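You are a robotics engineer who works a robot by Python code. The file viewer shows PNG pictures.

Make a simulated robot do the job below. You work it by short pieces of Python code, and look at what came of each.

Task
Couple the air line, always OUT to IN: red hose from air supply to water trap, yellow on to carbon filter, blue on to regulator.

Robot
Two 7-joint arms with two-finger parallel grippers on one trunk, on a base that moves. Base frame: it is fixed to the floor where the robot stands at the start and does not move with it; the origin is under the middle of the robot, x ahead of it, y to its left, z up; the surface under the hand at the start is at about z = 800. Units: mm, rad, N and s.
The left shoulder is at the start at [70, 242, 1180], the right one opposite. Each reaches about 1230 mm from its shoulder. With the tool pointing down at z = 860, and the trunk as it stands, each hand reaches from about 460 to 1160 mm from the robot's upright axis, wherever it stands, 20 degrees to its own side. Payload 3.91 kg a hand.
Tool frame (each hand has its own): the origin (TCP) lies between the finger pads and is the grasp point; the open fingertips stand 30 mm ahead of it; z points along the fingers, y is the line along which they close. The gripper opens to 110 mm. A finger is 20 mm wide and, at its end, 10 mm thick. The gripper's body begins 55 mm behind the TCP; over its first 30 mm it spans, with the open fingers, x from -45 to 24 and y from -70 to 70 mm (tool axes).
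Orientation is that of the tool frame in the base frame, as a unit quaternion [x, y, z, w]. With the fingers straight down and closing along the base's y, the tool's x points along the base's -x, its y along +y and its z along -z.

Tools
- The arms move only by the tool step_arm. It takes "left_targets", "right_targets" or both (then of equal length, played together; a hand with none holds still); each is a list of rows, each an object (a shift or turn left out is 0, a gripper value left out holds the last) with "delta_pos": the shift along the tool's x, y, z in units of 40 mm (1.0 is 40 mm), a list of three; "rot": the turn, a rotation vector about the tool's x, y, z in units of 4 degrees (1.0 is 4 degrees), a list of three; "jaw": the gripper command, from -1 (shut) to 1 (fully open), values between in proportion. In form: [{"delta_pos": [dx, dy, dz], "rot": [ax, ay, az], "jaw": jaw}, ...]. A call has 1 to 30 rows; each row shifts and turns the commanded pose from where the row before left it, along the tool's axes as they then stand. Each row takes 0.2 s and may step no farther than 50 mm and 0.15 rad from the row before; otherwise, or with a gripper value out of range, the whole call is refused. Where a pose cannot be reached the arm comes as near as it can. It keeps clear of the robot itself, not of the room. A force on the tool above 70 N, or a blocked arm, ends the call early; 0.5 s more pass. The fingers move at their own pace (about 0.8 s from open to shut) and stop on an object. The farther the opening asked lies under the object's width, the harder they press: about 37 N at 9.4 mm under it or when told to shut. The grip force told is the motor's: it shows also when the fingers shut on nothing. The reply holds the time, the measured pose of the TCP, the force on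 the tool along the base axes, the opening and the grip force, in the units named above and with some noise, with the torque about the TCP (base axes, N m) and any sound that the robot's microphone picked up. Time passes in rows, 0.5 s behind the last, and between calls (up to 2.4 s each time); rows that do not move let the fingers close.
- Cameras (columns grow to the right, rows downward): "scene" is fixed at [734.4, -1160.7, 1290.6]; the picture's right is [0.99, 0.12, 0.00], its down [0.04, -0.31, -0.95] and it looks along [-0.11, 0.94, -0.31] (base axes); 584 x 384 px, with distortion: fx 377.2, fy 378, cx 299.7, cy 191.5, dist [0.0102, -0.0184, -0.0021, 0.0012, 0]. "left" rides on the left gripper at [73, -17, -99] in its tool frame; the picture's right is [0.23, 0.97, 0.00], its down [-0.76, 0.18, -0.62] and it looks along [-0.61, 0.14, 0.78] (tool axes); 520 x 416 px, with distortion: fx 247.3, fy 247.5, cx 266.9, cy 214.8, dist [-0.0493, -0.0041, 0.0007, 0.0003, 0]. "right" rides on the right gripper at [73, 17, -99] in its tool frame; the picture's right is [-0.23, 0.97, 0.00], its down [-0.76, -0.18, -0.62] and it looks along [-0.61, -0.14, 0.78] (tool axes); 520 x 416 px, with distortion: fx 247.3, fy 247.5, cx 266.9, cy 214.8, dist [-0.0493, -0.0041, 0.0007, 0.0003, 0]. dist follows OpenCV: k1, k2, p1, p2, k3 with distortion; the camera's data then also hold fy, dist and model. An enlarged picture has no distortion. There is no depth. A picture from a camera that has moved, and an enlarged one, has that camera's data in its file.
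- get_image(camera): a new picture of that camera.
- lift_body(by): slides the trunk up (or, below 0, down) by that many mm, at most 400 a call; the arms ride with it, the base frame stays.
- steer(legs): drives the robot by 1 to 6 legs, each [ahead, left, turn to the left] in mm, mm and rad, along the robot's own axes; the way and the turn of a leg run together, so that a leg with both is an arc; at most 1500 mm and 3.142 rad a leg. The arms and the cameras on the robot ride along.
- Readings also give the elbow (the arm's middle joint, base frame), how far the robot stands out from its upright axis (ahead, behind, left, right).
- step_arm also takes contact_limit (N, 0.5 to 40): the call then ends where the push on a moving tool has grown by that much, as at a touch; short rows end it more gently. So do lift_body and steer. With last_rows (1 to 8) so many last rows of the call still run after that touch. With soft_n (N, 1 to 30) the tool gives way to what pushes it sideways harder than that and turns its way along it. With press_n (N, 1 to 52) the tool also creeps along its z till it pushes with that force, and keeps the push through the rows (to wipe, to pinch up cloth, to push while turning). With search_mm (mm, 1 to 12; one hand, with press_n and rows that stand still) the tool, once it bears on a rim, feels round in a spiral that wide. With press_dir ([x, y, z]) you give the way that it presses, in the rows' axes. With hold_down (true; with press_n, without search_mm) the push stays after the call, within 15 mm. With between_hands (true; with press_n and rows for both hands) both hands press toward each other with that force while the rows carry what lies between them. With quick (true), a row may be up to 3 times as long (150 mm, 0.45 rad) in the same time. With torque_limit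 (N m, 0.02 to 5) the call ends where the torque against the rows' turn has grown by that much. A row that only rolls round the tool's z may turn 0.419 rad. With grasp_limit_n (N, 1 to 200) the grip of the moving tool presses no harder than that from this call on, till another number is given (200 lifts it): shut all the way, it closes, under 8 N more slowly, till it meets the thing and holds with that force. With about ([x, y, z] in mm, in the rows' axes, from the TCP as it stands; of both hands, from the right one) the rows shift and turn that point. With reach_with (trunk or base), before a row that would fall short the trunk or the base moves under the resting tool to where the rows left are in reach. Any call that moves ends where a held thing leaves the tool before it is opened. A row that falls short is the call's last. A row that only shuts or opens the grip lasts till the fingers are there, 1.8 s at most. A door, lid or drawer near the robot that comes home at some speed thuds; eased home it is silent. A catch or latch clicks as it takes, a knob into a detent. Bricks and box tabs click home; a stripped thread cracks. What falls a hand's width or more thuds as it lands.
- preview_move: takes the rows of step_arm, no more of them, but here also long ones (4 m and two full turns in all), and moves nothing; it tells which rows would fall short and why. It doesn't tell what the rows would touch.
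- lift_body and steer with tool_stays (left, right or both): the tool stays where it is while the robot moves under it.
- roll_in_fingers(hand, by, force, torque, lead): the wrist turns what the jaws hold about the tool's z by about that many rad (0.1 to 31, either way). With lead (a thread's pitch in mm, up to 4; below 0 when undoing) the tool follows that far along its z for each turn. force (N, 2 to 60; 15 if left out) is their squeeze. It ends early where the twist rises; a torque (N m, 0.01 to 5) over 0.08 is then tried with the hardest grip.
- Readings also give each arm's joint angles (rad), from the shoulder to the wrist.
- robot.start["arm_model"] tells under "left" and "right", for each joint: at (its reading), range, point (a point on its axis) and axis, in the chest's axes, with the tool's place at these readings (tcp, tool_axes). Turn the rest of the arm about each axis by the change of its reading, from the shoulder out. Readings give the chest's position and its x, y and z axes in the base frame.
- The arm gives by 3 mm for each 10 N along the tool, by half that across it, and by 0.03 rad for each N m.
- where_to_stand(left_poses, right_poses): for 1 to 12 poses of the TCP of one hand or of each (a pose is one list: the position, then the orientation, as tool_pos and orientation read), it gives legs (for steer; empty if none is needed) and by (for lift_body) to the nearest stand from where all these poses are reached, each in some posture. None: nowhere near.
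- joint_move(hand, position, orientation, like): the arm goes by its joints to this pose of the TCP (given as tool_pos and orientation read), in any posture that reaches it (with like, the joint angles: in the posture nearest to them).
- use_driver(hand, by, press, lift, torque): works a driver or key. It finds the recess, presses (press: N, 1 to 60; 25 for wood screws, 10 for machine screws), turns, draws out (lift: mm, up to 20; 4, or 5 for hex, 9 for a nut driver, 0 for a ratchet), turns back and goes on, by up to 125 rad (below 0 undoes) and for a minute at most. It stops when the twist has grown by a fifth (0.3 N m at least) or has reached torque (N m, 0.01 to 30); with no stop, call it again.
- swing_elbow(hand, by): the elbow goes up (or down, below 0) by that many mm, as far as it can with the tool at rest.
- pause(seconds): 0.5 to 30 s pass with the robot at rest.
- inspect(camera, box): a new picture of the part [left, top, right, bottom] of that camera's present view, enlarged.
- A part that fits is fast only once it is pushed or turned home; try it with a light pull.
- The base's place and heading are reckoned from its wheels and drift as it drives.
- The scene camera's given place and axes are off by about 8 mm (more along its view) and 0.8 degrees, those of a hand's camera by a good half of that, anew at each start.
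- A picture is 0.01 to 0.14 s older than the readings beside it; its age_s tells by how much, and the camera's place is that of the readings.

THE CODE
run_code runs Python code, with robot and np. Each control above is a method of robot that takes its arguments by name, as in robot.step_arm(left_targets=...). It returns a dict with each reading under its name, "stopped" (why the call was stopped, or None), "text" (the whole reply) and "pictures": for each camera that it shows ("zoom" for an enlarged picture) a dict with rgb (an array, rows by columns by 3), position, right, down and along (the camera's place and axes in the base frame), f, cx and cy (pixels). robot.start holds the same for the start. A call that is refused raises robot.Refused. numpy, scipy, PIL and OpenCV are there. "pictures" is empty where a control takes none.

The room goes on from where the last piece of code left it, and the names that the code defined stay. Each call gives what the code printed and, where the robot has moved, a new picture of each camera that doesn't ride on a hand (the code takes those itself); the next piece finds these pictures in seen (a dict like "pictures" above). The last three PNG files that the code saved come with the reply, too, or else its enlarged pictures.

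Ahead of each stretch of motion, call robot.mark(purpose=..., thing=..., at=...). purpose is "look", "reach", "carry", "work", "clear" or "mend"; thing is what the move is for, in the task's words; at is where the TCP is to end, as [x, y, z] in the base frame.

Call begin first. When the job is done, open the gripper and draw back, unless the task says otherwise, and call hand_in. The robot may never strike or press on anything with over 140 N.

Request:
begin()

```text
The code runs in /workdir/runs/start0.
time_s: 0.0
left_tool_pos: [871.0, 169.0, 1361.3]
left_orientation: [0.0, 1.0, 0.002, 0.0]
left_ft_force: [-0.6, -0.2, 0.5]
left_ft_torque: [0.05, 0.01, 0.03]
left_opening: 110.0
left_gripper_force: 0.1
left_joint angles: [1.883, 0.52, -1.33, 1.292, -1.408, 2.014, -2.302]
left_elbow: [530.1, 480.3, 1336.6]
right_tool_pos: [729.2, -416.3, 1256.8]
right_orientation: [0.0, 1.0, 0.0, -0.001]
right_ft_force: [-0.2, -0.2, -0.9]
right_ft_torque: [0.0, 0.01, 0.02]
right_opening: 110.0
right_gripper_force: 0.0
right_joint angles: [1.707, 1.051, -1.216, 1.759, -1.41, 2.014, -2.386]
right_elbow: [364.4, -694.2, 1235.0]
trunk travel left (down, up): [-625.0, 315.0]
robot x, y, heading: [1.4, 0.9, -0.001]
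stands out: [938.0, 270.0, 571.0, 789.0]
chest position: [12.4, -2.5, 1178.6]
chest axes: [[0.9999, 0.0, -0.0102], [0.0, 1.0, 0.0019], [0.0102, -0.0019, 0.9999]]
at 0 s; pictures: scene
```

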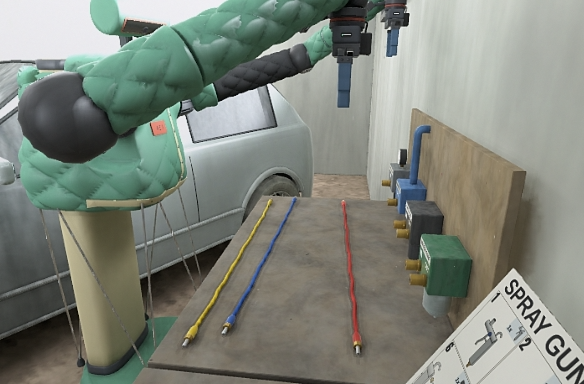

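```python
from PIL import Image
import cv2
print(robot.start.keys())
print(robot.start['arm_model'])
def save(p,name,s=1):
    im=Image.fromarray(np.asarray(p['rgb']).astype(np.uint8))
    if s!=1: im=im.resize((int(im.width*s),int(im.height*s)),Image.LANCZOS)
    im.save(name)
P={}
for c in ['left','right','scene']:
    r=robot.get_image(camera=c)
    p=r['pictures'][c]; P[c+'0']=p
    print(c,{k:v for k,v in p.items() if k!='rgb'})
    save(p,c+'0.png',2)
```

```text
dict_keys(['stopped', 'text', 'time_s', 'left_tool_pos', 'left_orientation', 'left_ft_force', 'left_ft_torque', 'left_opening', 'left_gripper_force', 'left_joint angles', 'left_elbow', 'right_tool_pos', 'right_orientation', 'right_ft_force', 'right_ft_torque', 'right_opening', 'right_gripper_force', 'right_joint angles', 'right_elbow', 'trunk travel left (down, up)', 'robot x, y, heading', 'stands out', 'chest position', 'chest axes', 'pictures', 'arm_model'])
{'left': {'at': [1.88286, 0.52081, -1.32959, 1.29102, -1.40883, 2.01394, -2.30244], 'range': [[-1.15192, 2.96706], [-0.40143, 2.56563], [-2.56563, 2.56563], [0.03491, 2.51327], [-2.86234, 2.86234], [-2.00713, 2.00713], [-3.00197, 3.00197]], 'point': [[57.9, 158.1, 1.1], [57.9, 244.8, 0.9], [191.4, 325.6, 45.3], [517.1, 482.9, 163.1], [637.5, 402.1, 239.5], [839.5, 174.2, 389.6], [840.6, 174.1, 334.6]], 'axis': [[0.0, -1.0, 0.0019], [-0.3167, 0.0018, 0.9485], [-0.8228, -0.4981, -0.2737], [0.4203, -0.2089, -0.883], [-0.595, 0.6712, -0.442], [0.7439, 0.6682, 0.0133], [-0.0198, 0.0021, 0.9998]], 'slides': [False, False, False, False, False, False, False], 'tcp': [843.3, 173.8, 199.6], 'tool_axes': [[-0.9998, -0.0001, -0.0198], [-0.0001, 1.0, -0.0021], [0.0198, -0.0021, -0.9998]]}, 'right': {'at': [1.70711, 1.05069, -1.21615, 1.75859, -1.41058, 2.01428,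 -2.38639], 'range': [[-1.15192, 2.96706], [-0.40143, 2.56563], [-2.56563, 2.56563], [0.03491, 2.51327], [-2.86234, 2.86234], [-2.00713, 2.00713], [-3.00197, 3.00197]], 'point': [[57.9, -153.6, 1.7], [57.9, -240.2, 1.8], [137.7, -381.0, 13.9], [351.7, -692.1, 59.1], [478.6, -621.4, 135.2], [699.1, -410.7, 284.4], [700.1, -410.9, 229.4]], 'axis': [[0.0, -1.0, 0.0019], [0.146, -0.0019, -0.9893], [0.4916, -0.8677, 0.0742], [-0.435, -0.1708, 0.8841], [0.6494, 0.6206, 0.4395], [-0.6852, 0.7282, -0.016], [0.0195, -0.0036, -0.9998]], 'slides': [False, False, False, False, False, False, False], 'tcp': [702.8, -411.4, 94.4], 'tool_axes': [[-0.9998, 0.0002, -0.0195], [0.0002, 1.0, -0.0036], [0.0195, -0.0036, -0.9998]]}}
left {'position': array([ 799.4,  151.6, 1459.1]), 'right': array([-0.2289,  0.9734,  0.0015]), 'down': array([0.7626, 0.1783, 0.6218]), 'along': array([ 0.605 ,  0.1435, -0.7832]), 'f': 247.3, 'cx': 266.9, 'cy': 214.8, 'fy': 247.5, 'dist': array([-0.0493, -0.0041,  0.0007,  0.0003,  0.    ]), 'model': 'radial', 'age_s': 0.091}
right {'position': array([ 655.3, -398.9, 1356.9]), 'right': array([ 2.260e-01,  9.741e-01, -1.000e-04]), 'down': array([ 0.7622, -0.1768,  0.6228]), 'along': array([ 0.6067, -0.1408, -0.7824]), 'f': 247.3, 'cx': 266.9, 'cy': 214.8, 'fy': 247.5, 'dist': array([-0.0493, -0.0041,  0.0007,  0.0003,  0.    ]), 'model': 'radial', 'age_s': 0.111}
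scene {'position': array([  734.4, -1160.7,  1290.6]), 'right': array([0.9929, 0.1193, 0.    ]), 'down': array([ 0.0367, -0.3055, -0.9515]), 'along': array([-0.1135,  0.9447, -0.3077]), 'f': 377.2, 'cx': 299.7, 'cy': 191.5, 'fy': 378.0, 'dist': array([ 0.0102, -0.0184, -0.0021,  0.0012,  0.    ]), 'model': 'radial', 'age_s': 0.091}
at 0 s; pictures: left0.png, right0.png, scene0.png
```

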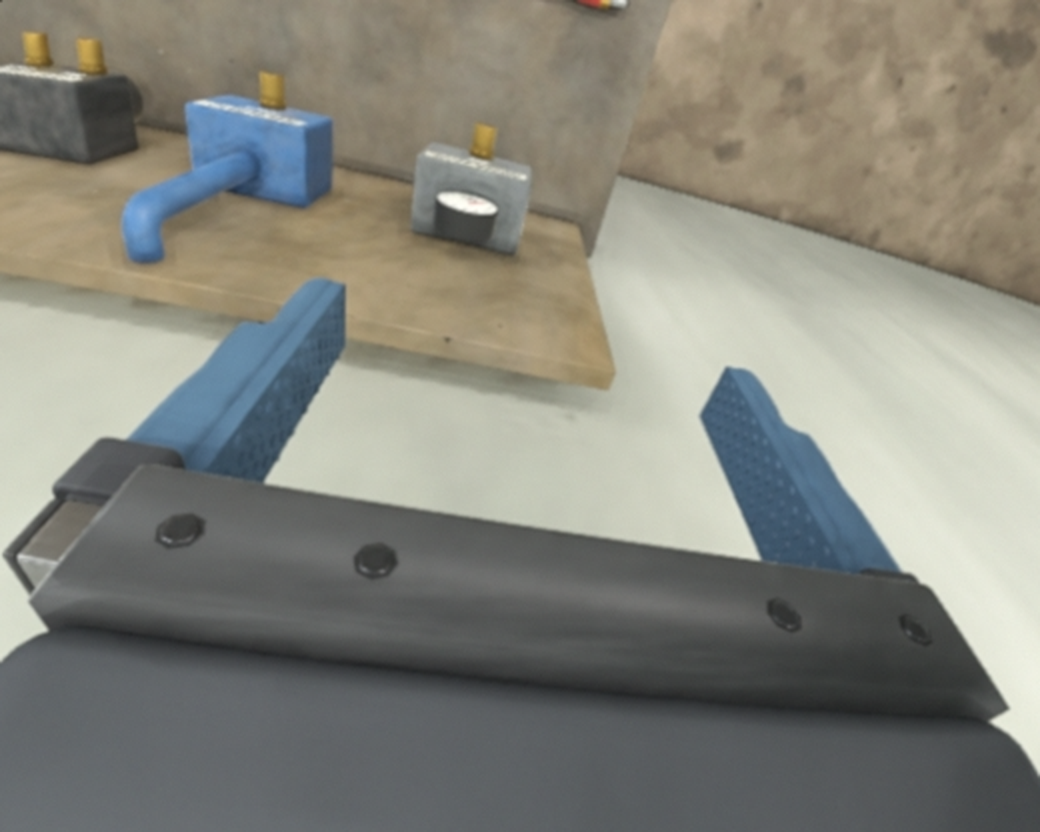

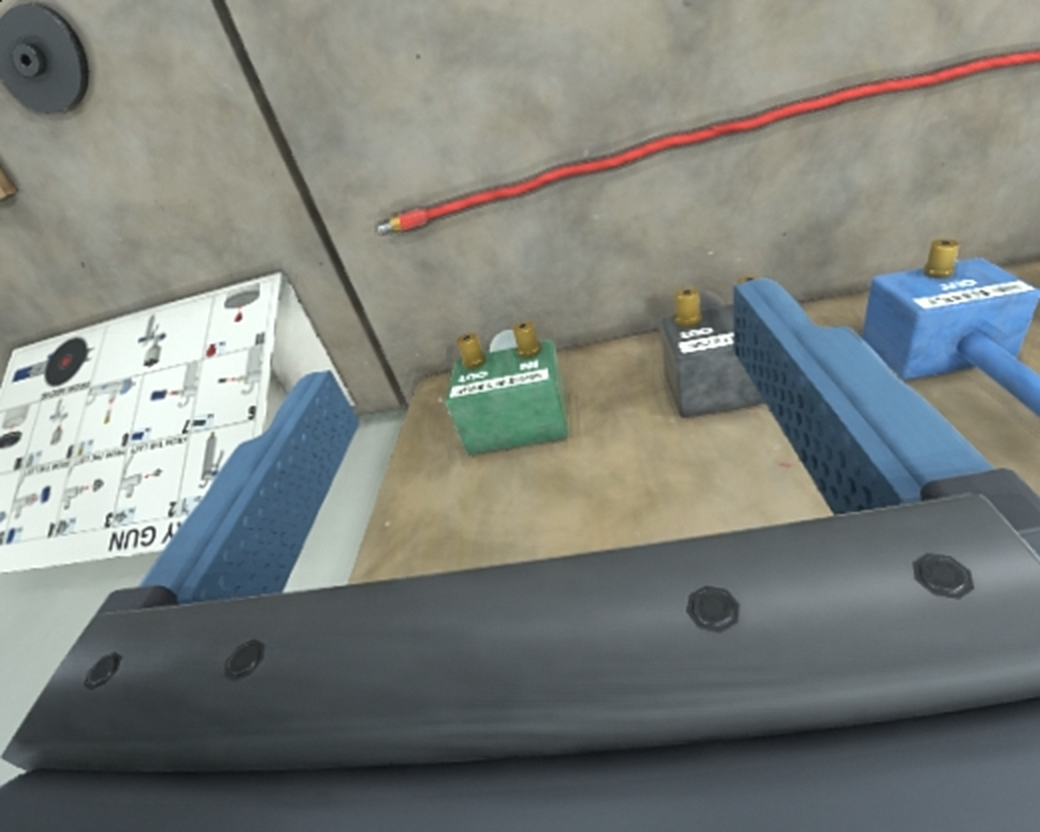

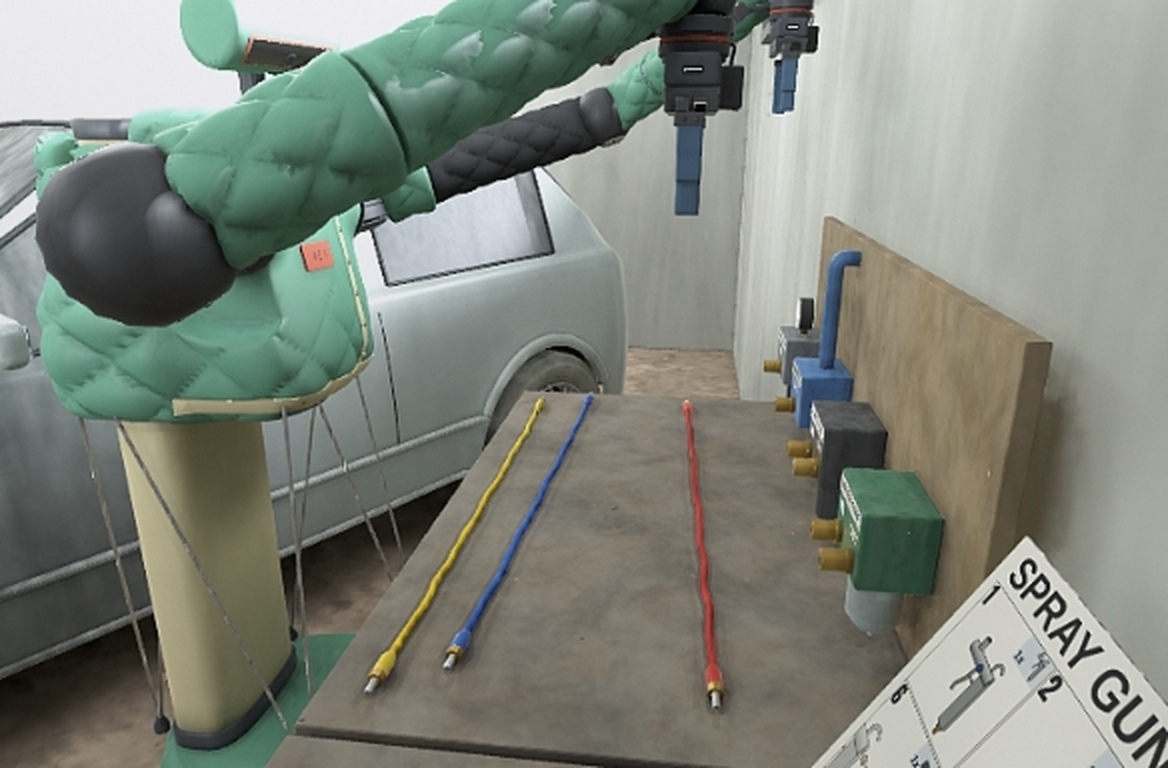

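```python
def insp(cam,box,name=None,rot=False):
    r=robot.inspect(camera=cam,box=box)
    p=r['pictures']['zoom']
    if name:
        im=Image.fromarray(np.asarray(p['rgb']).astype(np.uint8))
        if rot: im=im.rotate(180)
        im.save(name)
    return p
z1=insp('right',[210,150,310,230],'z1.png',True)
print({k:v for k,v in z1.items() if k!='rgb'},z1['rgb'].shape)
z2=insp('right',[310,120,410,200],'z2.png',True)
z3=insp('right',[420,110,520,190],'z3.png',True)
```

```text
{'position': array([ 655.3, -398.9, 1356.9]), 'right': array([ 2.260e-01,  9.741e-01, -1.000e-04]), 'down': array([ 0.7622, -0.1768,  0.6228]), 'along': array([ 0.6067, -0.1408, -0.7824]), 'f': 1277.6, 'cx': 296.1, 'cy': 337.7, 'age_s': 0.111} (417, 520, 3)
at 0 s; pictures: z1.png, z2.png, z3.png
```

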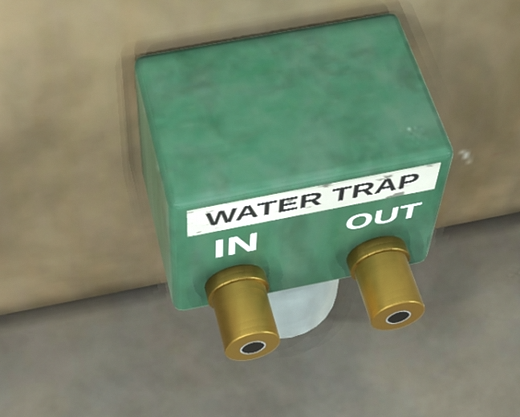

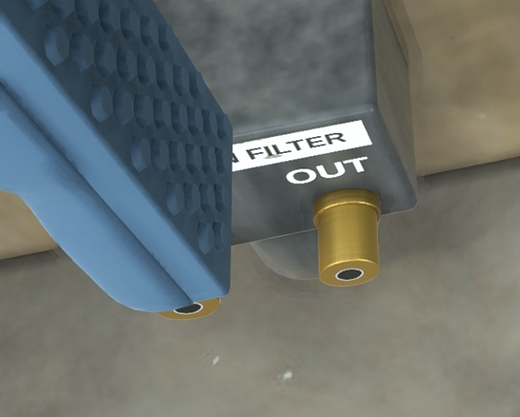

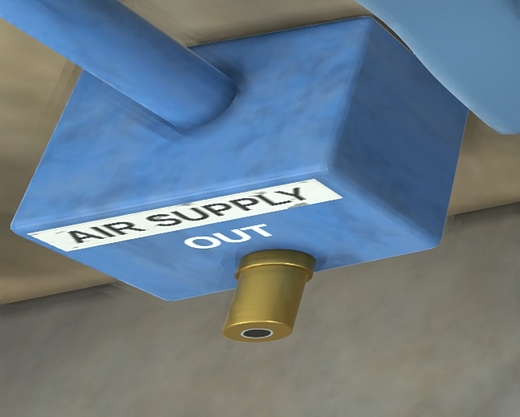

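```python
s1=insp('scene',[370,140,480,240],'s1.png')
s2=insp('scene',[385,200,485,320],'s2.png')
s3=insp('scene',[165,295,265,360],'s3.png')
print({k:v for k,v in s1.items() if k!='rgb'},s1['rgb'].shape)
```

```text
{'position': array([  734.4, -1160.7,  1290.6]), 'right': array([0.9929, 0.1193, 0.    ]), 'down': array([ 0.0367, -0.3055, -0.9515]), 'along': array([-0.1135,  0.9447, -0.3077]), 'f': 1456.3, 'cx': -190.6, 'cy': 197.7, 'age_s': 0.091} (385, 584, 3)
at 0 s; pictures: s1.png, s2.png, s3.png
```

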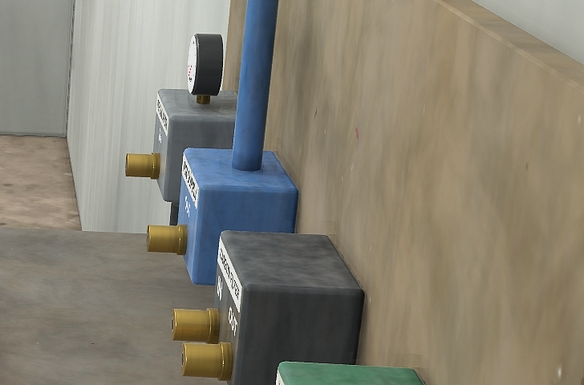

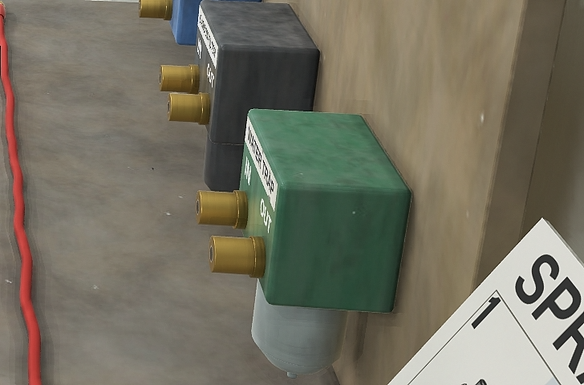

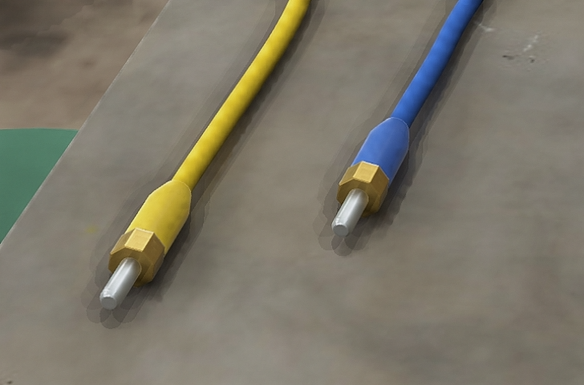

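```python
s4=insp('scene',[255,185,355,225],'s4.png')
l1=insp('left',[195,50,285,135],'l1.png',True)
l2=insp('left',[0,0,170,110],'l2.png',True)
```

```text
at 0 s; pictures: s4.png, l1.png, l2.png
```

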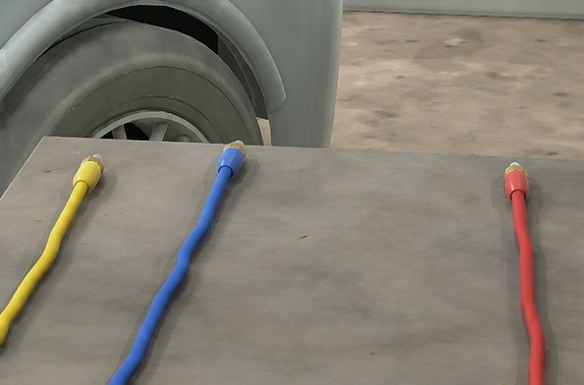

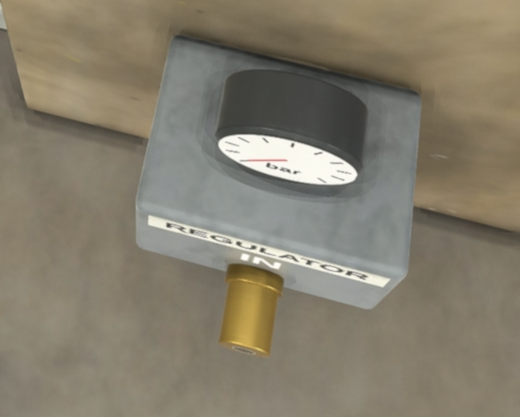

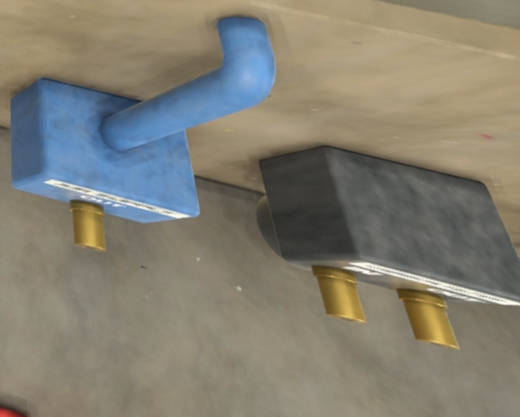

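```python
s5=insp('scene',[320,315,400,367],'s5.png')
l3=insp('left',[260,0,346,60],'l3.png',True)
z4=insp('right',[165,80,250,140],'z4.png',True)
```

```text
at 0 s; pictures: s5.png, l3.png, z4.png
```

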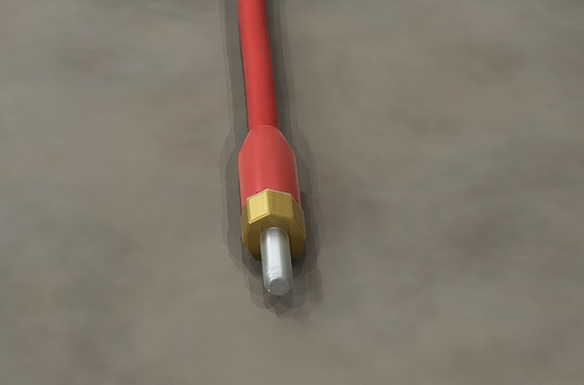

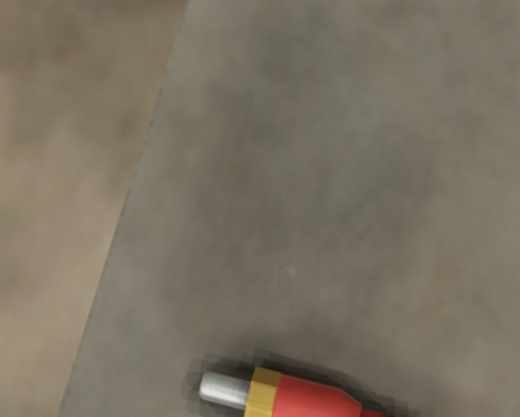

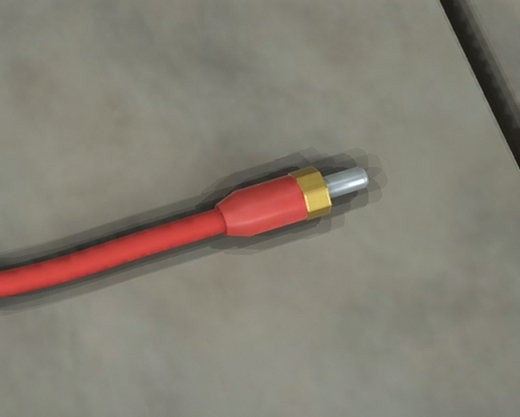

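```python
from scipy.spatial.transform import Rotation as Rot
def ray(p,u,v,rot=False):
    H,W=p['rgb'].shape[:2]
    if rot: u,v=W-1-u,H-1-v
    f=p['f']; fy=p.get('fy',f)
    if p.get('dist') is not None:
        K=np.array([[f,0,p['cx']],[0,fy,p['cy']],[0,0,1.]])
        x,y=cv2.undistortPoints(np.array([[[u,v]]],float),K,np.asarray(p['dist'],float))[0,0]
    else: x,y=(u-p['cx'])/f,(v-p['cy'])/fy
    d=x*np.array(p['right'])+y*np.array(p['down'])+np.array(p['along'])
    return np.array(p['position'],float),d/np.linalg.norm(d)
def proj(p,X,rot=False):
    H,W=p['rgb'].shape[:2]
    d=np.array(X,float)-p['position']
    c=np.array([d@p['right'],d@p['down'],d@p['along']])
    f=p['f']; fy=p.get('fy',f)
    if p.get('dist') is not None:
        K=np.array([[f,0,p['cx']],[0,fy,p['cy']],[0,0,1.]])
        u,v=cv2.projectPoints(c.reshape(1,3),np.zeros(3),np.zeros(3),K,np.asarray(p['dist'],float))[0][0,0]
    else: u,v=f*c[0]/c[2]+p['cx'],fy*c[1]/c[2]+p['cy']
    if rot: u,v=W-1-u,H-1-v
    return np.array([u,v])
def tri(*rays):
    A=np.zeros((3,3));b=np.zeros(3)
    for o,d in rays:
        M=np.eye(3)-np.outer(d,d);A+=M;b+=M@o
    X=np.linalg.solve(A,b)
    return X.round(1),[round(float(np.linalg.norm(np.cross(X-o,d))),1) for o,d in rays]
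def onp(r,val,ax=2):
    o,d=r; return (o+d*(val-o[ax])/d[ax]).round(1)
print('trap IN',tri(ray(z1,253,347,1),ray(s2,199,208)))
print('trap OUT',tri(ray(z1,398,317,1),ray(s2,213,255)))
print('carb IN',tri(ray(z2,187,307,1),ray(s1,175,326),ray(l2,348,320,1)),tri(ray(z2,187,307,1),ray(l2,348,320,1)))
print('carb OUT',tri(ray(z2,349,274,1),ray(s1,184,359),ray(l2,438,346,1)),tri(ray(z2,349,274,1),ray(l2,438,346,1)))
print('supply',tri(ray(z3,256,333,1),ray(s1,149,239),ray(l2,91,249,1)),tri(ray(z3,256,333,1),ray(l2,91,249,1)))
print('reg',tri(ray(l1,246,349,1),ray(s1,127,165)))
print('red R tip',tri(ray(z4,367,177,1),ray(s5,279,287)))
print('red L tip',tri(ray(l3,201,385,1),ray(s4,515,166)))
for z in (800,808):
  print(z)
  print('red R',[onp(ray(z4,*q,1),z) for q in [(367,177),(328,186),(300,195),(222,220)]])
  print('red R s',[onp(ray(s5,*q),z) for q in [(279,287),(275,236),(263,135)]])
  print('red L',[onp(ray(l3,*q,1),z) for q in [(201,385),(248,395),(277,400),(360,415)]],[onp(ray(s4,*q),z) for q in [(515,166),(518,197)]])
  print('yel R',[onp(ray(s3,*q),z) for q in [(108,302),(132,265),(182,185)]],'L',[onp(ray(s4,*q),z) for q in [(97,158),(80,186)]])
  print('blue R',[onp(ray(s3,*q),z) for q in [(340,230),(359,195),(399,122)]],'L',[onp(ray(s4,*q),z) for q in [(239,144),(225,172)]])
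sc=P['scene0']
print('table',[onp(ray(sc,u/2,v/2),800) for u,v in [(297,728),(525,392),(740,400),(600,760),(905,660)]])
```

```text
trap IN (array([ 867.3, -460.1,  915.5]), [1.1, 1.1])
trap OUT (array([ 866.9, -517.2,  915.9]), [0.9, 0.9])
carb IN (array([ 866.7, -248.4,  917.9]), [4.7, 4.1, 3.7]) (array([ 864.2, -246.3,  926.1]), [0.3, 0.3])
carb OUT (array([ 866. , -304.7,  918.1]), [3.5, 3.0, 3.0]) (array([ 863.9, -302.6,  924.5]), [0.7, 0.7])
supply (array([866.5, -75.1, 919.4]), [6.5, 5.7, 3.8]) (array([863.6, -74.6, 929.4]), [0.4, 0.4])
reg (array([868.3, 120.6, 915.3]), [0.1, 0.1])
red R tip (array([ 772.3, -599.8,  807. ]), [0.1, 0.1])
red L tip (array([737.1, 235.2, 806. ]), [0.1, 0.1])
800
red R [array([ 773.9, -602.4,  800. ]), array([ 774.1, -587.2,  800. ]), array([ 773.5, -576. ,  800. ]), array([ 771.8, -545.4,  800. ])]
red R s [array([ 772.8, -591.6,  800. ]), array([ 772.2, -573.5,  800. ]), array([ 770. , -534.8,  800. ])]
red L [array([736.6, 235.9, 800. ]), array([737.9, 219.3, 800. ]), array([738.9, 209.2, 800. ]), array([741.8, 180.3, 800. ])] [array([737. , 252.4, 800. ]), array([739.6, 191.4, 800. ])]
yel R [array([ 449.9, -610.9,  800. ]), array([ 450.5, -593.4,  800. ]), array([ 451.5, -552.6,  800. ])] L [array([454., 235., 800.]), array([453.6, 178.2, 800. ])]
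blue R [array([ 512.8, -568.6,  800. ]), array([ 513.6, -550.4,  800. ]), array([ 515.7, -509.6,  800. ])] L [array([546.3, 276. , 800. ]), array([544.5, 217. , 800. ])]
808
red R [array([ 772.1, -599.4,  808. ]), array([ 772.4, -584.5,  808. ]), array([ 771.8, -573.5,  808. ]), array([ 770.1, -543.3,  808. ])]
red R s [array([ 772.1, -600.9,  808. ]), array([ 771.6, -583.1,  808. ]), array([ 769.5, -545. ,  808. ])]
red L [array([737.3, 234.9, 808. ]), array([738.6, 218.5, 808. ]), array([739.7, 208.5, 808. ]), array([742.5, 180. , 808. ])] [array([737. , 229.3, 808. ]), array([739.5, 169.4, 808. ])]
yel R [array([ 454.5, -619.9,  808. ]), array([ 455.2, -602.6,  808. ]), array([ 456.1, -562.5,  808. ])] L [array([458.6, 212.2, 808. ]), array([458.2, 156.4, 808. ])]
blue R [array([ 516.4, -578.3,  808. ]), array([ 517.2, -560.4,  808. ]), array([ 519.3, -520.2,  808. ])] L [array([549.3, 252.6, 808. ]), array([547.6, 194.5, 808. ])]
table [array([ 407.2, -661.2,  800. ]), array([409.9, 268.3, 800. ]), array([842. , 270.2, 800. ]), array([ 675.1, -664.4,  800. ]), array([ 959.6, -502.5,  800. ])]
at 0 s; pictures: none, as the robot has not moved
```

```python
st=robot.start
def pose(r,h): return np.array(r[h+'_tool_pos'],float),Rot.from_quat(r[h+'_orientation'])
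from PIL import ImageDraw
def mosaic(ims,name,cols=2):
    w=max(i.width for i in ims);h=max(i.height for i in ims)
    rows=(len(ims)+cols-1)//cols
    M=Image.new('RGB',(w*cols,h*rows))
    for k,i in enumerate(ims): M.paste(i,((k%cols)*w,(k//cols)*h))
    M.save(name)
def pim(p): return Image.fromarray(np.asarray(p['rgb']).astype(np.uint8))
def zoom_at(cam,full,X,w=86):
    u,v=proj(full,X); H,W=full['rgb'].shape[:2]; h=w*H/W
    l=min(max(u-w/2,0),W-w);t=min(max(v-h/2,0),H-h)
    return insp(cam,[int(l),int(t),int(l+w),int(t+h)])
def mark(im,p,pts,col=(255,0,255),rot=False,s=1):
    d=ImageDraw.Draw(im)
    for X in pts:
        u,v=(proj(p,X,rot)+0.5)*s-0.5; d.line([u-3,v,u+3,v],fill=col);d.line([u,v-3,u,v+3],fill=col)
ims=[];FT={}
for h in ['left','right']:
    p0,R0=pose(st,h)
    for sg in (-1,1):
        z=zoom_at(h,P[h+'0'],p0+R0.apply([0,sg*55,20]))
        FT[h,sg]=z
        im=pim(z); mark(im,z,[p0+R0.apply([x,sg*y,30]) for x in(-10,10) for y in (55,65)]+[p0+R0.apply([x,sg*55,0]) for x in(-10,10)])
        ims.append(im)
mosaic(ims,'m.png')
print('gauge',tri(ray(l1,288,160,1),ray(s1,192,64)))
print('trap top corner',tri(ray(z1,452,150,1),ray(s2,277,187)))
print('poster',onp(ray(P['right0'],140,136),800), onp(ray(sc,514,268),-680,1))
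print('board top', onp(ray(sc,516,171),965,0))
```

```text
gauge (array([ 918. ,  120.9, 1009.3]), [0.2, 0.2])
trap top corner (array([ 894.8, -540.8,  975.9]), [3.8, 3.8])
poster [ 791.3 -734.5  800. ] [ 965.4 -680.  1037.4]
board top [ 965.  -635.4 1159.5]
at 0 s; pictures: m.png
```

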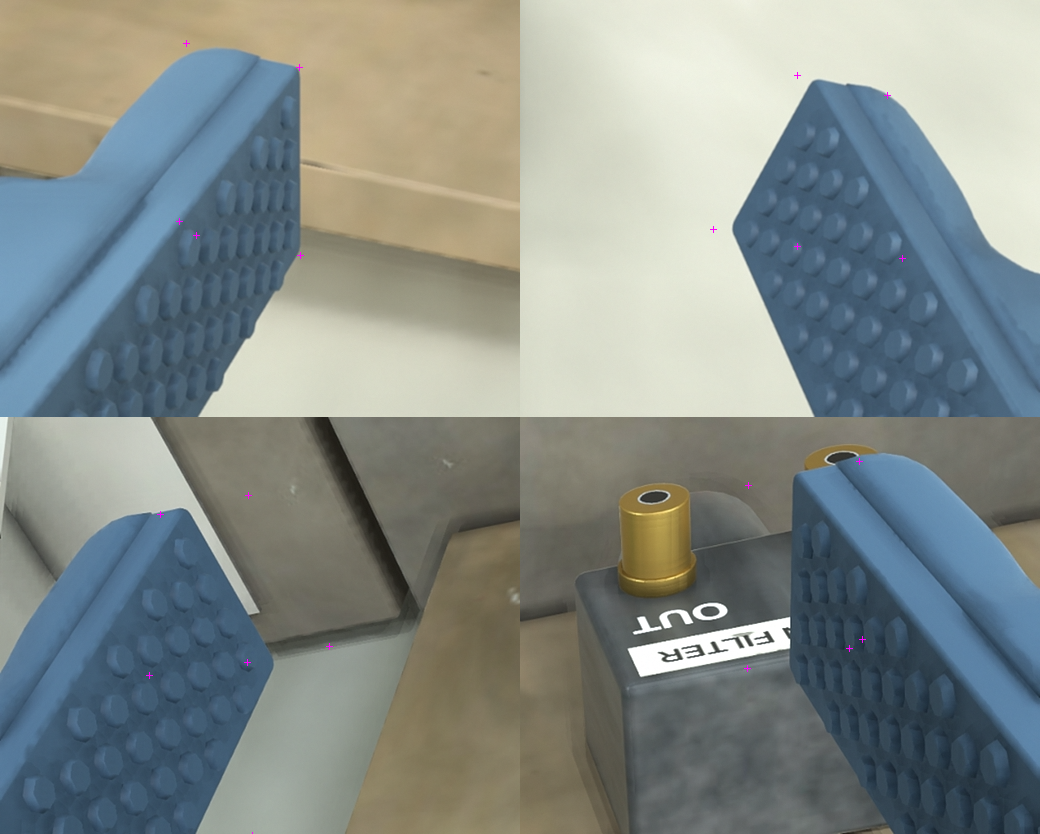

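```python
for i in range(3):
    r=robot.get_image(camera='left');p=r['pictures']['left']
    print([k for k in r.keys()] if i==0 else '', r.get('left_tool_pos'),r.get('left_orientation'),p['position'],p['along'])
print(r['text'])
R_down=Rot.from_quat([0,1,0,0])
def Ryaw(deg,tilt=0): # tool pointing down, its -x along base heading deg
    return Rot.from_euler('z',deg,degrees=True)*Rot.from_euler('y',-tilt,degrees=True)*R_down
def PP(p,R): return list(map(float,p))+list(map(float,R.as_quat()))
L=[PP([740,198,832],Ryaw(93)),PP([845,-75,940],Ryaw(0)),PP([458,175,832],Ryaw(90)),PP([845,-248,940],Ryaw(0)),PP([548,215,832],Ryaw(88)),PP([845,120,940],Ryaw(0))]
Rr=[PP([771,-563,832],Ryaw(-88)),PP([845,-460,940],Ryaw(0)),PP([456,-582,832],Ryaw(-91)),PP([845,-517,940],Ryaw(0)),PP([518,-540,832],Ryaw(-93)),PP([845,-305,940],Ryaw(0))]
w=robot.where_to_stand(left_poses=L,right_poses=Rr);print(w['text'])
```

```text
['stopped', 'text', 'taken', 'pictures'] None None [ 799.4  151.6 1459.1] [ 0.605   0.1435 -0.7832]
 None None [ 799.4  151.6 1459.1] [ 0.605   0.1435 -0.7832]
 None None [ 799.4  151.6 1459.1] [ 0.605   0.1435 -0.7832]
taken
legs: [[75.0, -75.0, 0.0]]
by: 100.0
at 0 s; pictures: scene
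```

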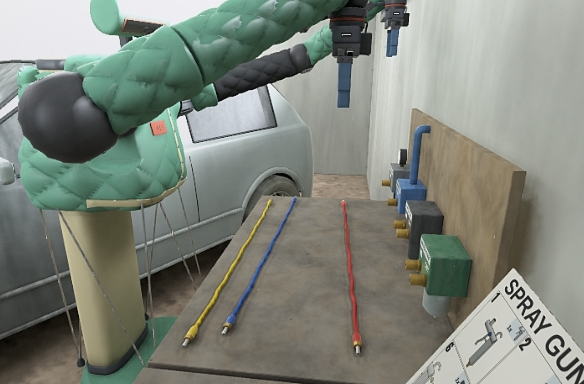

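```python
from scipy.spatial.transform import Slerp
def rows_between(p0,R0,p1,R1,n,jaw=None):
    rows=[];p,R=p0,R0
    rv=(R0.inv()*R1).as_rotvec()
    for k in range(1,n+1):
        pk=p0+(p1-p0)*k/n;Rk=R0*Rot.from_rotvec(rv*k/n)
        row={'delta_pos':(R.inv().apply(pk-p)/40).tolist(),'rot':(np.degrees((R.inv()*Rk).as_rotvec())/4).tolist()}
        if jaw is not None: row['jaw']=jaw
        rows.append(row);p,R=pk,Rk
    return rows
def prev(h,poses,frm=None):
    p,R=frm if frm else pose(st,h);rows=[]
    for q in poses:
        p1,R1=np.array(q[:3]),Rot.from_quat(q[3:])
        rows+=rows_between(p,R,p1,R1,3);p,R=p1,R1
    r=robot.preview_move(**{h+'_targets':rows});return r['text']
for q in L: print('L',q[:3],robot.where_to_stand(left_poses=[q])['text'].replace('\n',' '))
for q in Rr: print('R',q[:3],robot.where_to_stand(right_poses=[q])['text'].replace('\n',' '))
print(prev('left',L));print(prev('right',Rr))
```

```text
L [740.0, 198.0, 832.0] legs: [] by: 0.0
L [845.0, -75.0, 940.0] legs: [] by: 0.0
L [458.0, 175.0, 832.0] legs: [] by: 0.0
L [845.0, -248.0, 940.0] legs: [[75.0, -75.0, 0.0]] by: 0.0
L [548.0, 215.0, 832.0] legs: [] by: 0.0
L [845.0, 120.0, 940.0] legs: [] by: 0.0
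R [771.0, -563.0, 832.0] legs: [] by: 0.0
R [845.0, -460.0, 940.0] legs: [] by: 0.0
R [456.0, -582.0, 832.0] legs: [] by: 0.0
R [845.0, -517.0, 940.0] legs: [] by: 0.0
R [518.0, -540.0, 832.0] legs: [] by: 0.0
R [845.0, -305.0, 940.0] legs: [] by: 0.0
every row is in reach
every row is in reach
at 0 s; pictures: scene
```

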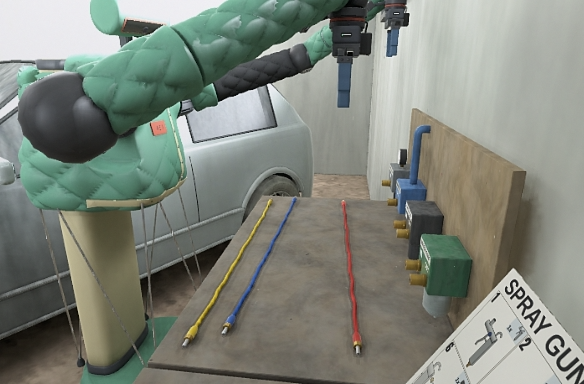

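```python
def prev2(Ls,Rs,n=4,r0=None):
    out={}
    for h,poses in (('left',Ls),('right',Rs)):
        p,R=pose(r0 or st,h);rows=[]
        for q in poses:
            p1,R1=np.array(q[:3]),Rot.from_quat(q[3:])
            rows+=rows_between(p,R,p1,R1,n);p,R=p1,R1
        out[h+'_targets']=rows
    return robot.preview_move(**out)['text']
print(prev2(L,Rr))
for x in (860,880,900,940):
  print(x,prev2([L[2],PP([560,0,1100],Ryaw(45)),PP([x,-248,940],Ryaw(0))],[Rr[2],PP([560,-550,1100],Ryaw(-45)),PP([845,-517,940],Ryaw(0))],8))
for t in (10,20):
  print(t,robot.where_to_stand(left_poses=[PP([845,-248,940],Ryaw(0,t))])['text'])
```

```text
every row is in reach
860 every row is in reach
880 every row is in reach
900 every row is in reach
940 every row is in reach
10 legs: [[75.0, 0.0, 0.0]]
by: 0.0
20 legs: [[75.0, 0.0, 0.0]]
by: 0.0
at 0 s; pictures: scene
```

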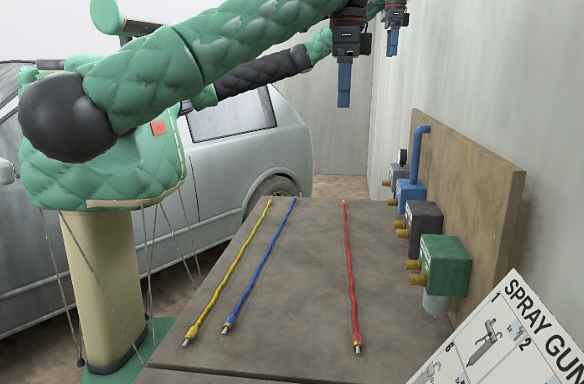

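```python
from scipy.interpolate import CubicSpline, PchipInterpolator
cur=dict(st)
CMD={h:pose(st,h) for h in('left','right')}
def J(mm): return float(np.clip(2*mm/110-1,-1,1))
def ease(n,a=0.25):
    t=(np.arange(n)+0.5)/n
    v=np.minimum(1,np.minimum(t/a,(1-t)/a)*0.85+0.15)
    s=np.cumsum(v);return s/s[-1]
def track(h,wps,n,ts=None,lin=False):
    # wps: list of (pos,Rot); returns n poses along a smooth path from the commanded pose
    p0,R0=CMD[h]
    ps=np.array([p0]+[np.array(w[0],float) for w in wps]);Rs=[R0]+[w[1] for w in wps]
    if ts is None:
        d=[max(np.linalg.norm(ps[i+1]-ps[i]),330*(Rs[i].inv()*Rs[i+1]).magnitude(),1e-3) for i in range(len(wps))]
        ts=np.r_[0,np.cumsum(d)]/sum(d)
    rv=np.array([(R*R0.inv()).as_rotvec() for R in Rs])
    fp=PchipInterpolator(ts,ps);fr=PchipInterpolator(ts,rv)
    ss=np.arange(1,n+1)/n if lin else ease(n)
    return [(fp(s),Rot.from_rotvec(fr(s))*R0) for s in ss]
def to_rows(h,poses,jaw=None):
    p,R=CMD[h];rows=[]
    for k,(pk,Rk) in enumerate(poses):
        row={'delta_pos':(R.inv().apply(pk-p)/40).tolist(),'rot':(np.degrees((R.inv()*Rk).as_rotvec())/4).tolist()}
        j=jaw[k] if isinstance(jaw,(list,np.ndarray)) else jaw
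        if j is not None: row['jaw']=float(j)
        rows.append(row);p,R=pk,Rk
    return rows
def show(r):
    print('t',r['time_s'],'stopped',r['stopped'],{k:r[k] for k in r if 'sound' in k or 'heard' in k})
    for h in('left','right'):
        p,R=pose(r,h);e=(R*R_down.inv()).as_euler('ZYX',degrees=True)
        print(h,p,'ypr',e.round(2),'F',r[h+'_ft_force'],'T',r[h+'_ft_torque'],'open',r[h+'_opening'],'g',r[h+'_gripper_force'],'cmd-meas',(CMD[h][0]-p).round(1))
def run(tr,jaw={},dry=False,**kw):
    global cur
    a={h+'_targets':to_rows(h,tr[h],jaw.get(h)) for h in tr}
    if dry:
        for k,v in a.items(): print(k,len(v),max(np.linalg.norm(x['delta_pos'])*40 for x in v),max(np.radians(np.linalg.norm(x['rot'])*4) for x in v))
        print(robot.preview_move(**a)['text']);return
    r=robot.step_arm(**a,**kw);cur=r
    for h in tr:
        CMD[h]=pose(r,h) if (r['stopped'] or 'press_n' in kw or 'soft_n' in kw) else tr[h][-1]
    show(r);return r
tr={'left':track('left',[([740.6,196.6,900],Ryaw(95))],16),'right':track('right',[([771.3,-562.5,900],Ryaw(-88))],16)}
jw=[J(x) for x in np.r_[np.linspace(105,46,10),[46]*6]]
robot.mark(purpose='reach',thing='both plugs of the red hose',at=[740.6,196.6,833])
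r=run(tr,{'left':jw,'right':jw})
print(r['text'])
def snap(cam):
    return robot.get_image(camera=cam)['pictures'][cam]
P['l1']=snap('left');P['r1']=snap('right');save(P['l1'],'a.png',2);save(P['r1'],'b.png',2)
```

```text
t 4.5 stopped None {}
left [740.2 198.7 901.1] ypr [ 9.478e+01  1.000e-02 -1.600e-01] F [0.9, 0.1, 1.0] T [-0.01, -0.02, -0.01] open 46.0 g 0.1 cmd-meas [ 0.4 -2.1 -1.1]
right [ 770.9 -560.7  902.3] ypr [-87.89   0.16   0.33] F [0.4, -0.3, 0.9] T [0.02, 0.01, -0.02] open 45.9 g 0.1 cmd-meas [ 0.4 -1.8 -2.3]
time_s: 4.5
left_tool_pos: [740.2, 198.7, 901.1]
left_orientation: [0.736, -0.677, 0.001, -0.001]
left_ft_force: [0.9, 0.1, 1.0]
left_ft_torque: [-0.01, -0.02, -0.01]
left_opening: 46.0
left_gripper_force: 0.1
left_joint angles: [1.644, 0.819, -1.822, 1.902, -1.599, 1.361, -0.407]
left_elbow: [462.3, 614.0, 1203.1]
right_tool_pos: [770.9, -560.7, 902.3]
right_orientation: [0.694, 0.72, 0.003, 0.001]
right_ft_force: [0.4, -0.3, 0.9]
right_ft_torque: [0.02, 0.01, -0.02]
right_opening: 45.9
right_gripper_force: 0.1
right_joint angles: [1.47, 1.21, -1.587, 1.642, -1.62, 1.449, -1.171]
right_elbow: [292.2, -732.9, 1157.7]
left joints allow a turn about the tool's z of: [2.443, -3.316]
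right joints allow a turn about the tool's z of: [4.189, -1.745]
trunk travel left (down, up): [-625.0, 315.0]
robot x, y, heading: [1.4, 0.9, -0.001]
stands out: [828.0, 270.0, 700.0, 816.0]
chest position: [10.9, -1.5, 1179.4]
chest axes: [[1.0, 0.0, -0.0091], [0.0, 1.0, 0.0018], [0.0091, -0.0018, 1.0]]
at 4 s; pictures: scene, a.png, b.png
```

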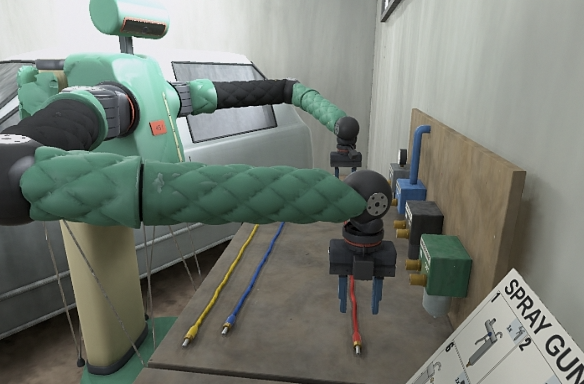

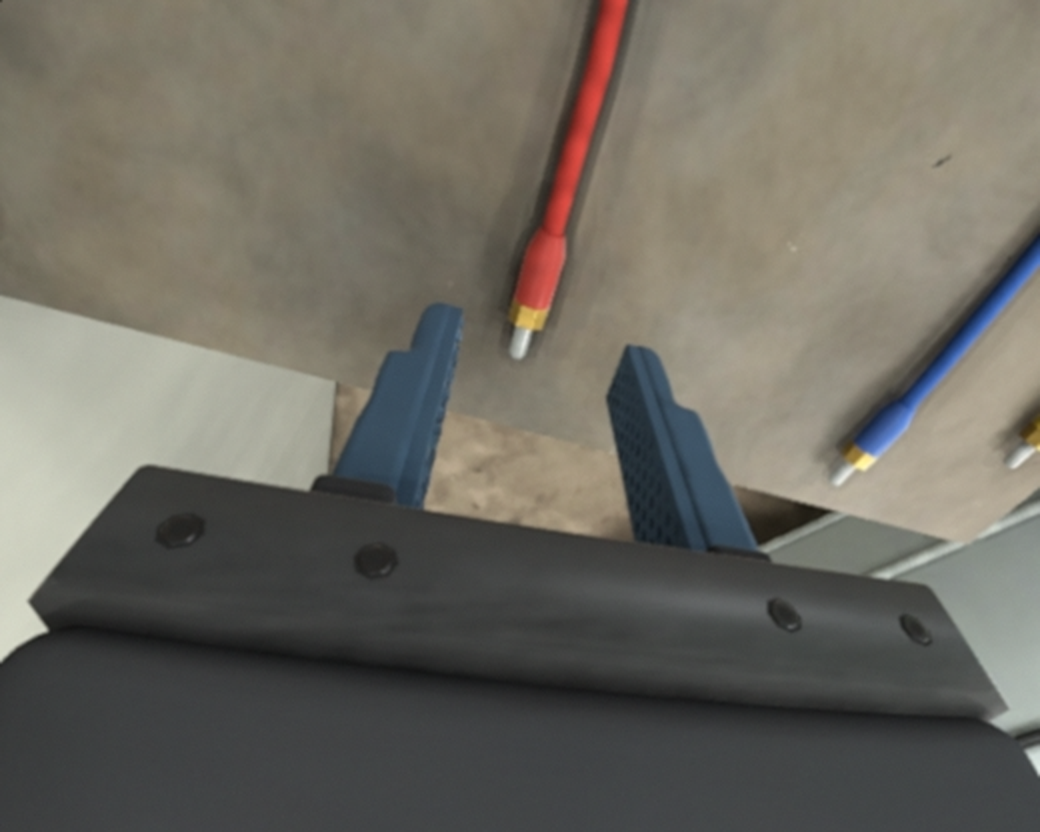

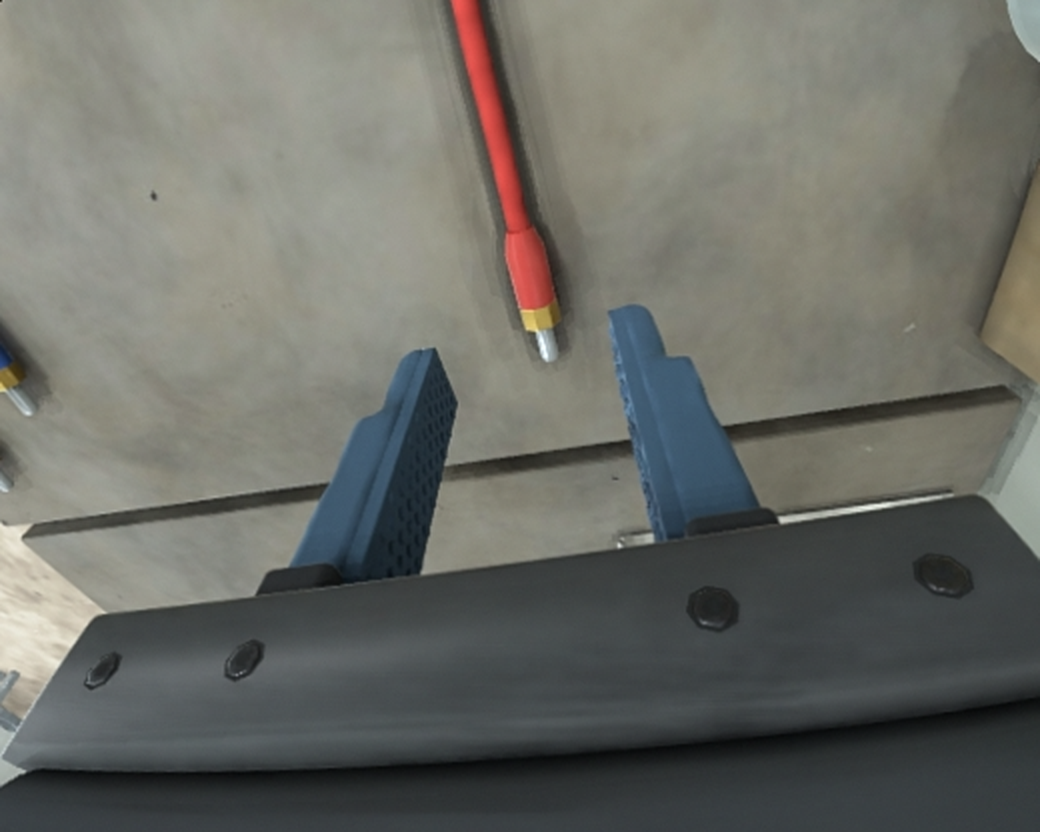

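```python
r1=cur
A1=insp('left',[217,106,323,191]);A2=insp('left',[205,135,340,243]);A3=insp('right',[210,106,316,191]);A4=insp('right',[195,135,330,243])
mosaic([pim(x) for x in (A1,A2,A3,A4)],'m.png')
A5=insp('scene',[310,295,410,361]);A6=insp('left',[405,180,519,270]);A7=insp('right',[0,165,106,250])
mosaic([pim(x) for x in (A5,A6,A7)],'m2.png')
for a in (A1,A3): print({k:v for k,v in a.items() if k!='rgb'})
for h,a in (('left',A1),('right',A3)):
    p,R=pose(cur,h);print(R.inv().apply(a['position']-p),R.inv().apply(a['along']),R.inv().apply(a['right']))
    p,R=pose(st,h);a=P[h+'0'];print(R.inv().apply(a['position']-p),R.inv().apply(a['along']),R.inv().apply(a['right']))
```

```text
{'position': array([763. , 125.7, 999.8]), 'right': array([-0.9518, -0.3067, -0.0032]), 'down': array([-0.2418,  0.7439,  0.6231]), 'along': array([-0.1888,  0.5938, -0.7822]), 'f': 1193.8, 'cx': 244.7, 'cy': 532.1, 'age_s': 0.097}
{'position': array([ 784.4, -487.3, 1000.8]), 'right': array([ 0.9819, -0.1898,  0.0037]), 'down': array([-0.151 , -0.769 ,  0.6212]), 'along': array([-0.115 , -0.6105, -0.7837]), 'f': 1193.8, 'cx': 279.2, 'cy': 532.1, 'age_s': 0.083}
[ 74.65825643 -16.91383613 -98.64378792] [-0.6075646  0.1408505  0.7817334] [2.26285460e-01 9.74060078e-01 4.74083400e-04]
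[ 71.6        -17.00866237 -97.86881732] [-0.605       0.14036606  0.78376773] [0.2289     0.97339821 0.0023936 ]
[ 73.12199279  16.75063687 -98.20718067] [-0.60799099 -0.14183208  0.78124999] [-0.22576563  0.97426571  0.00124592]
[ 74.100052    17.4        -99.95199995] [-0.60826359 -0.1408      0.78118504] [-2.25999748e-01  9.74100000e-01 -3.51999748e-04]
at 4 s; pictures: m.png, m2.png
```

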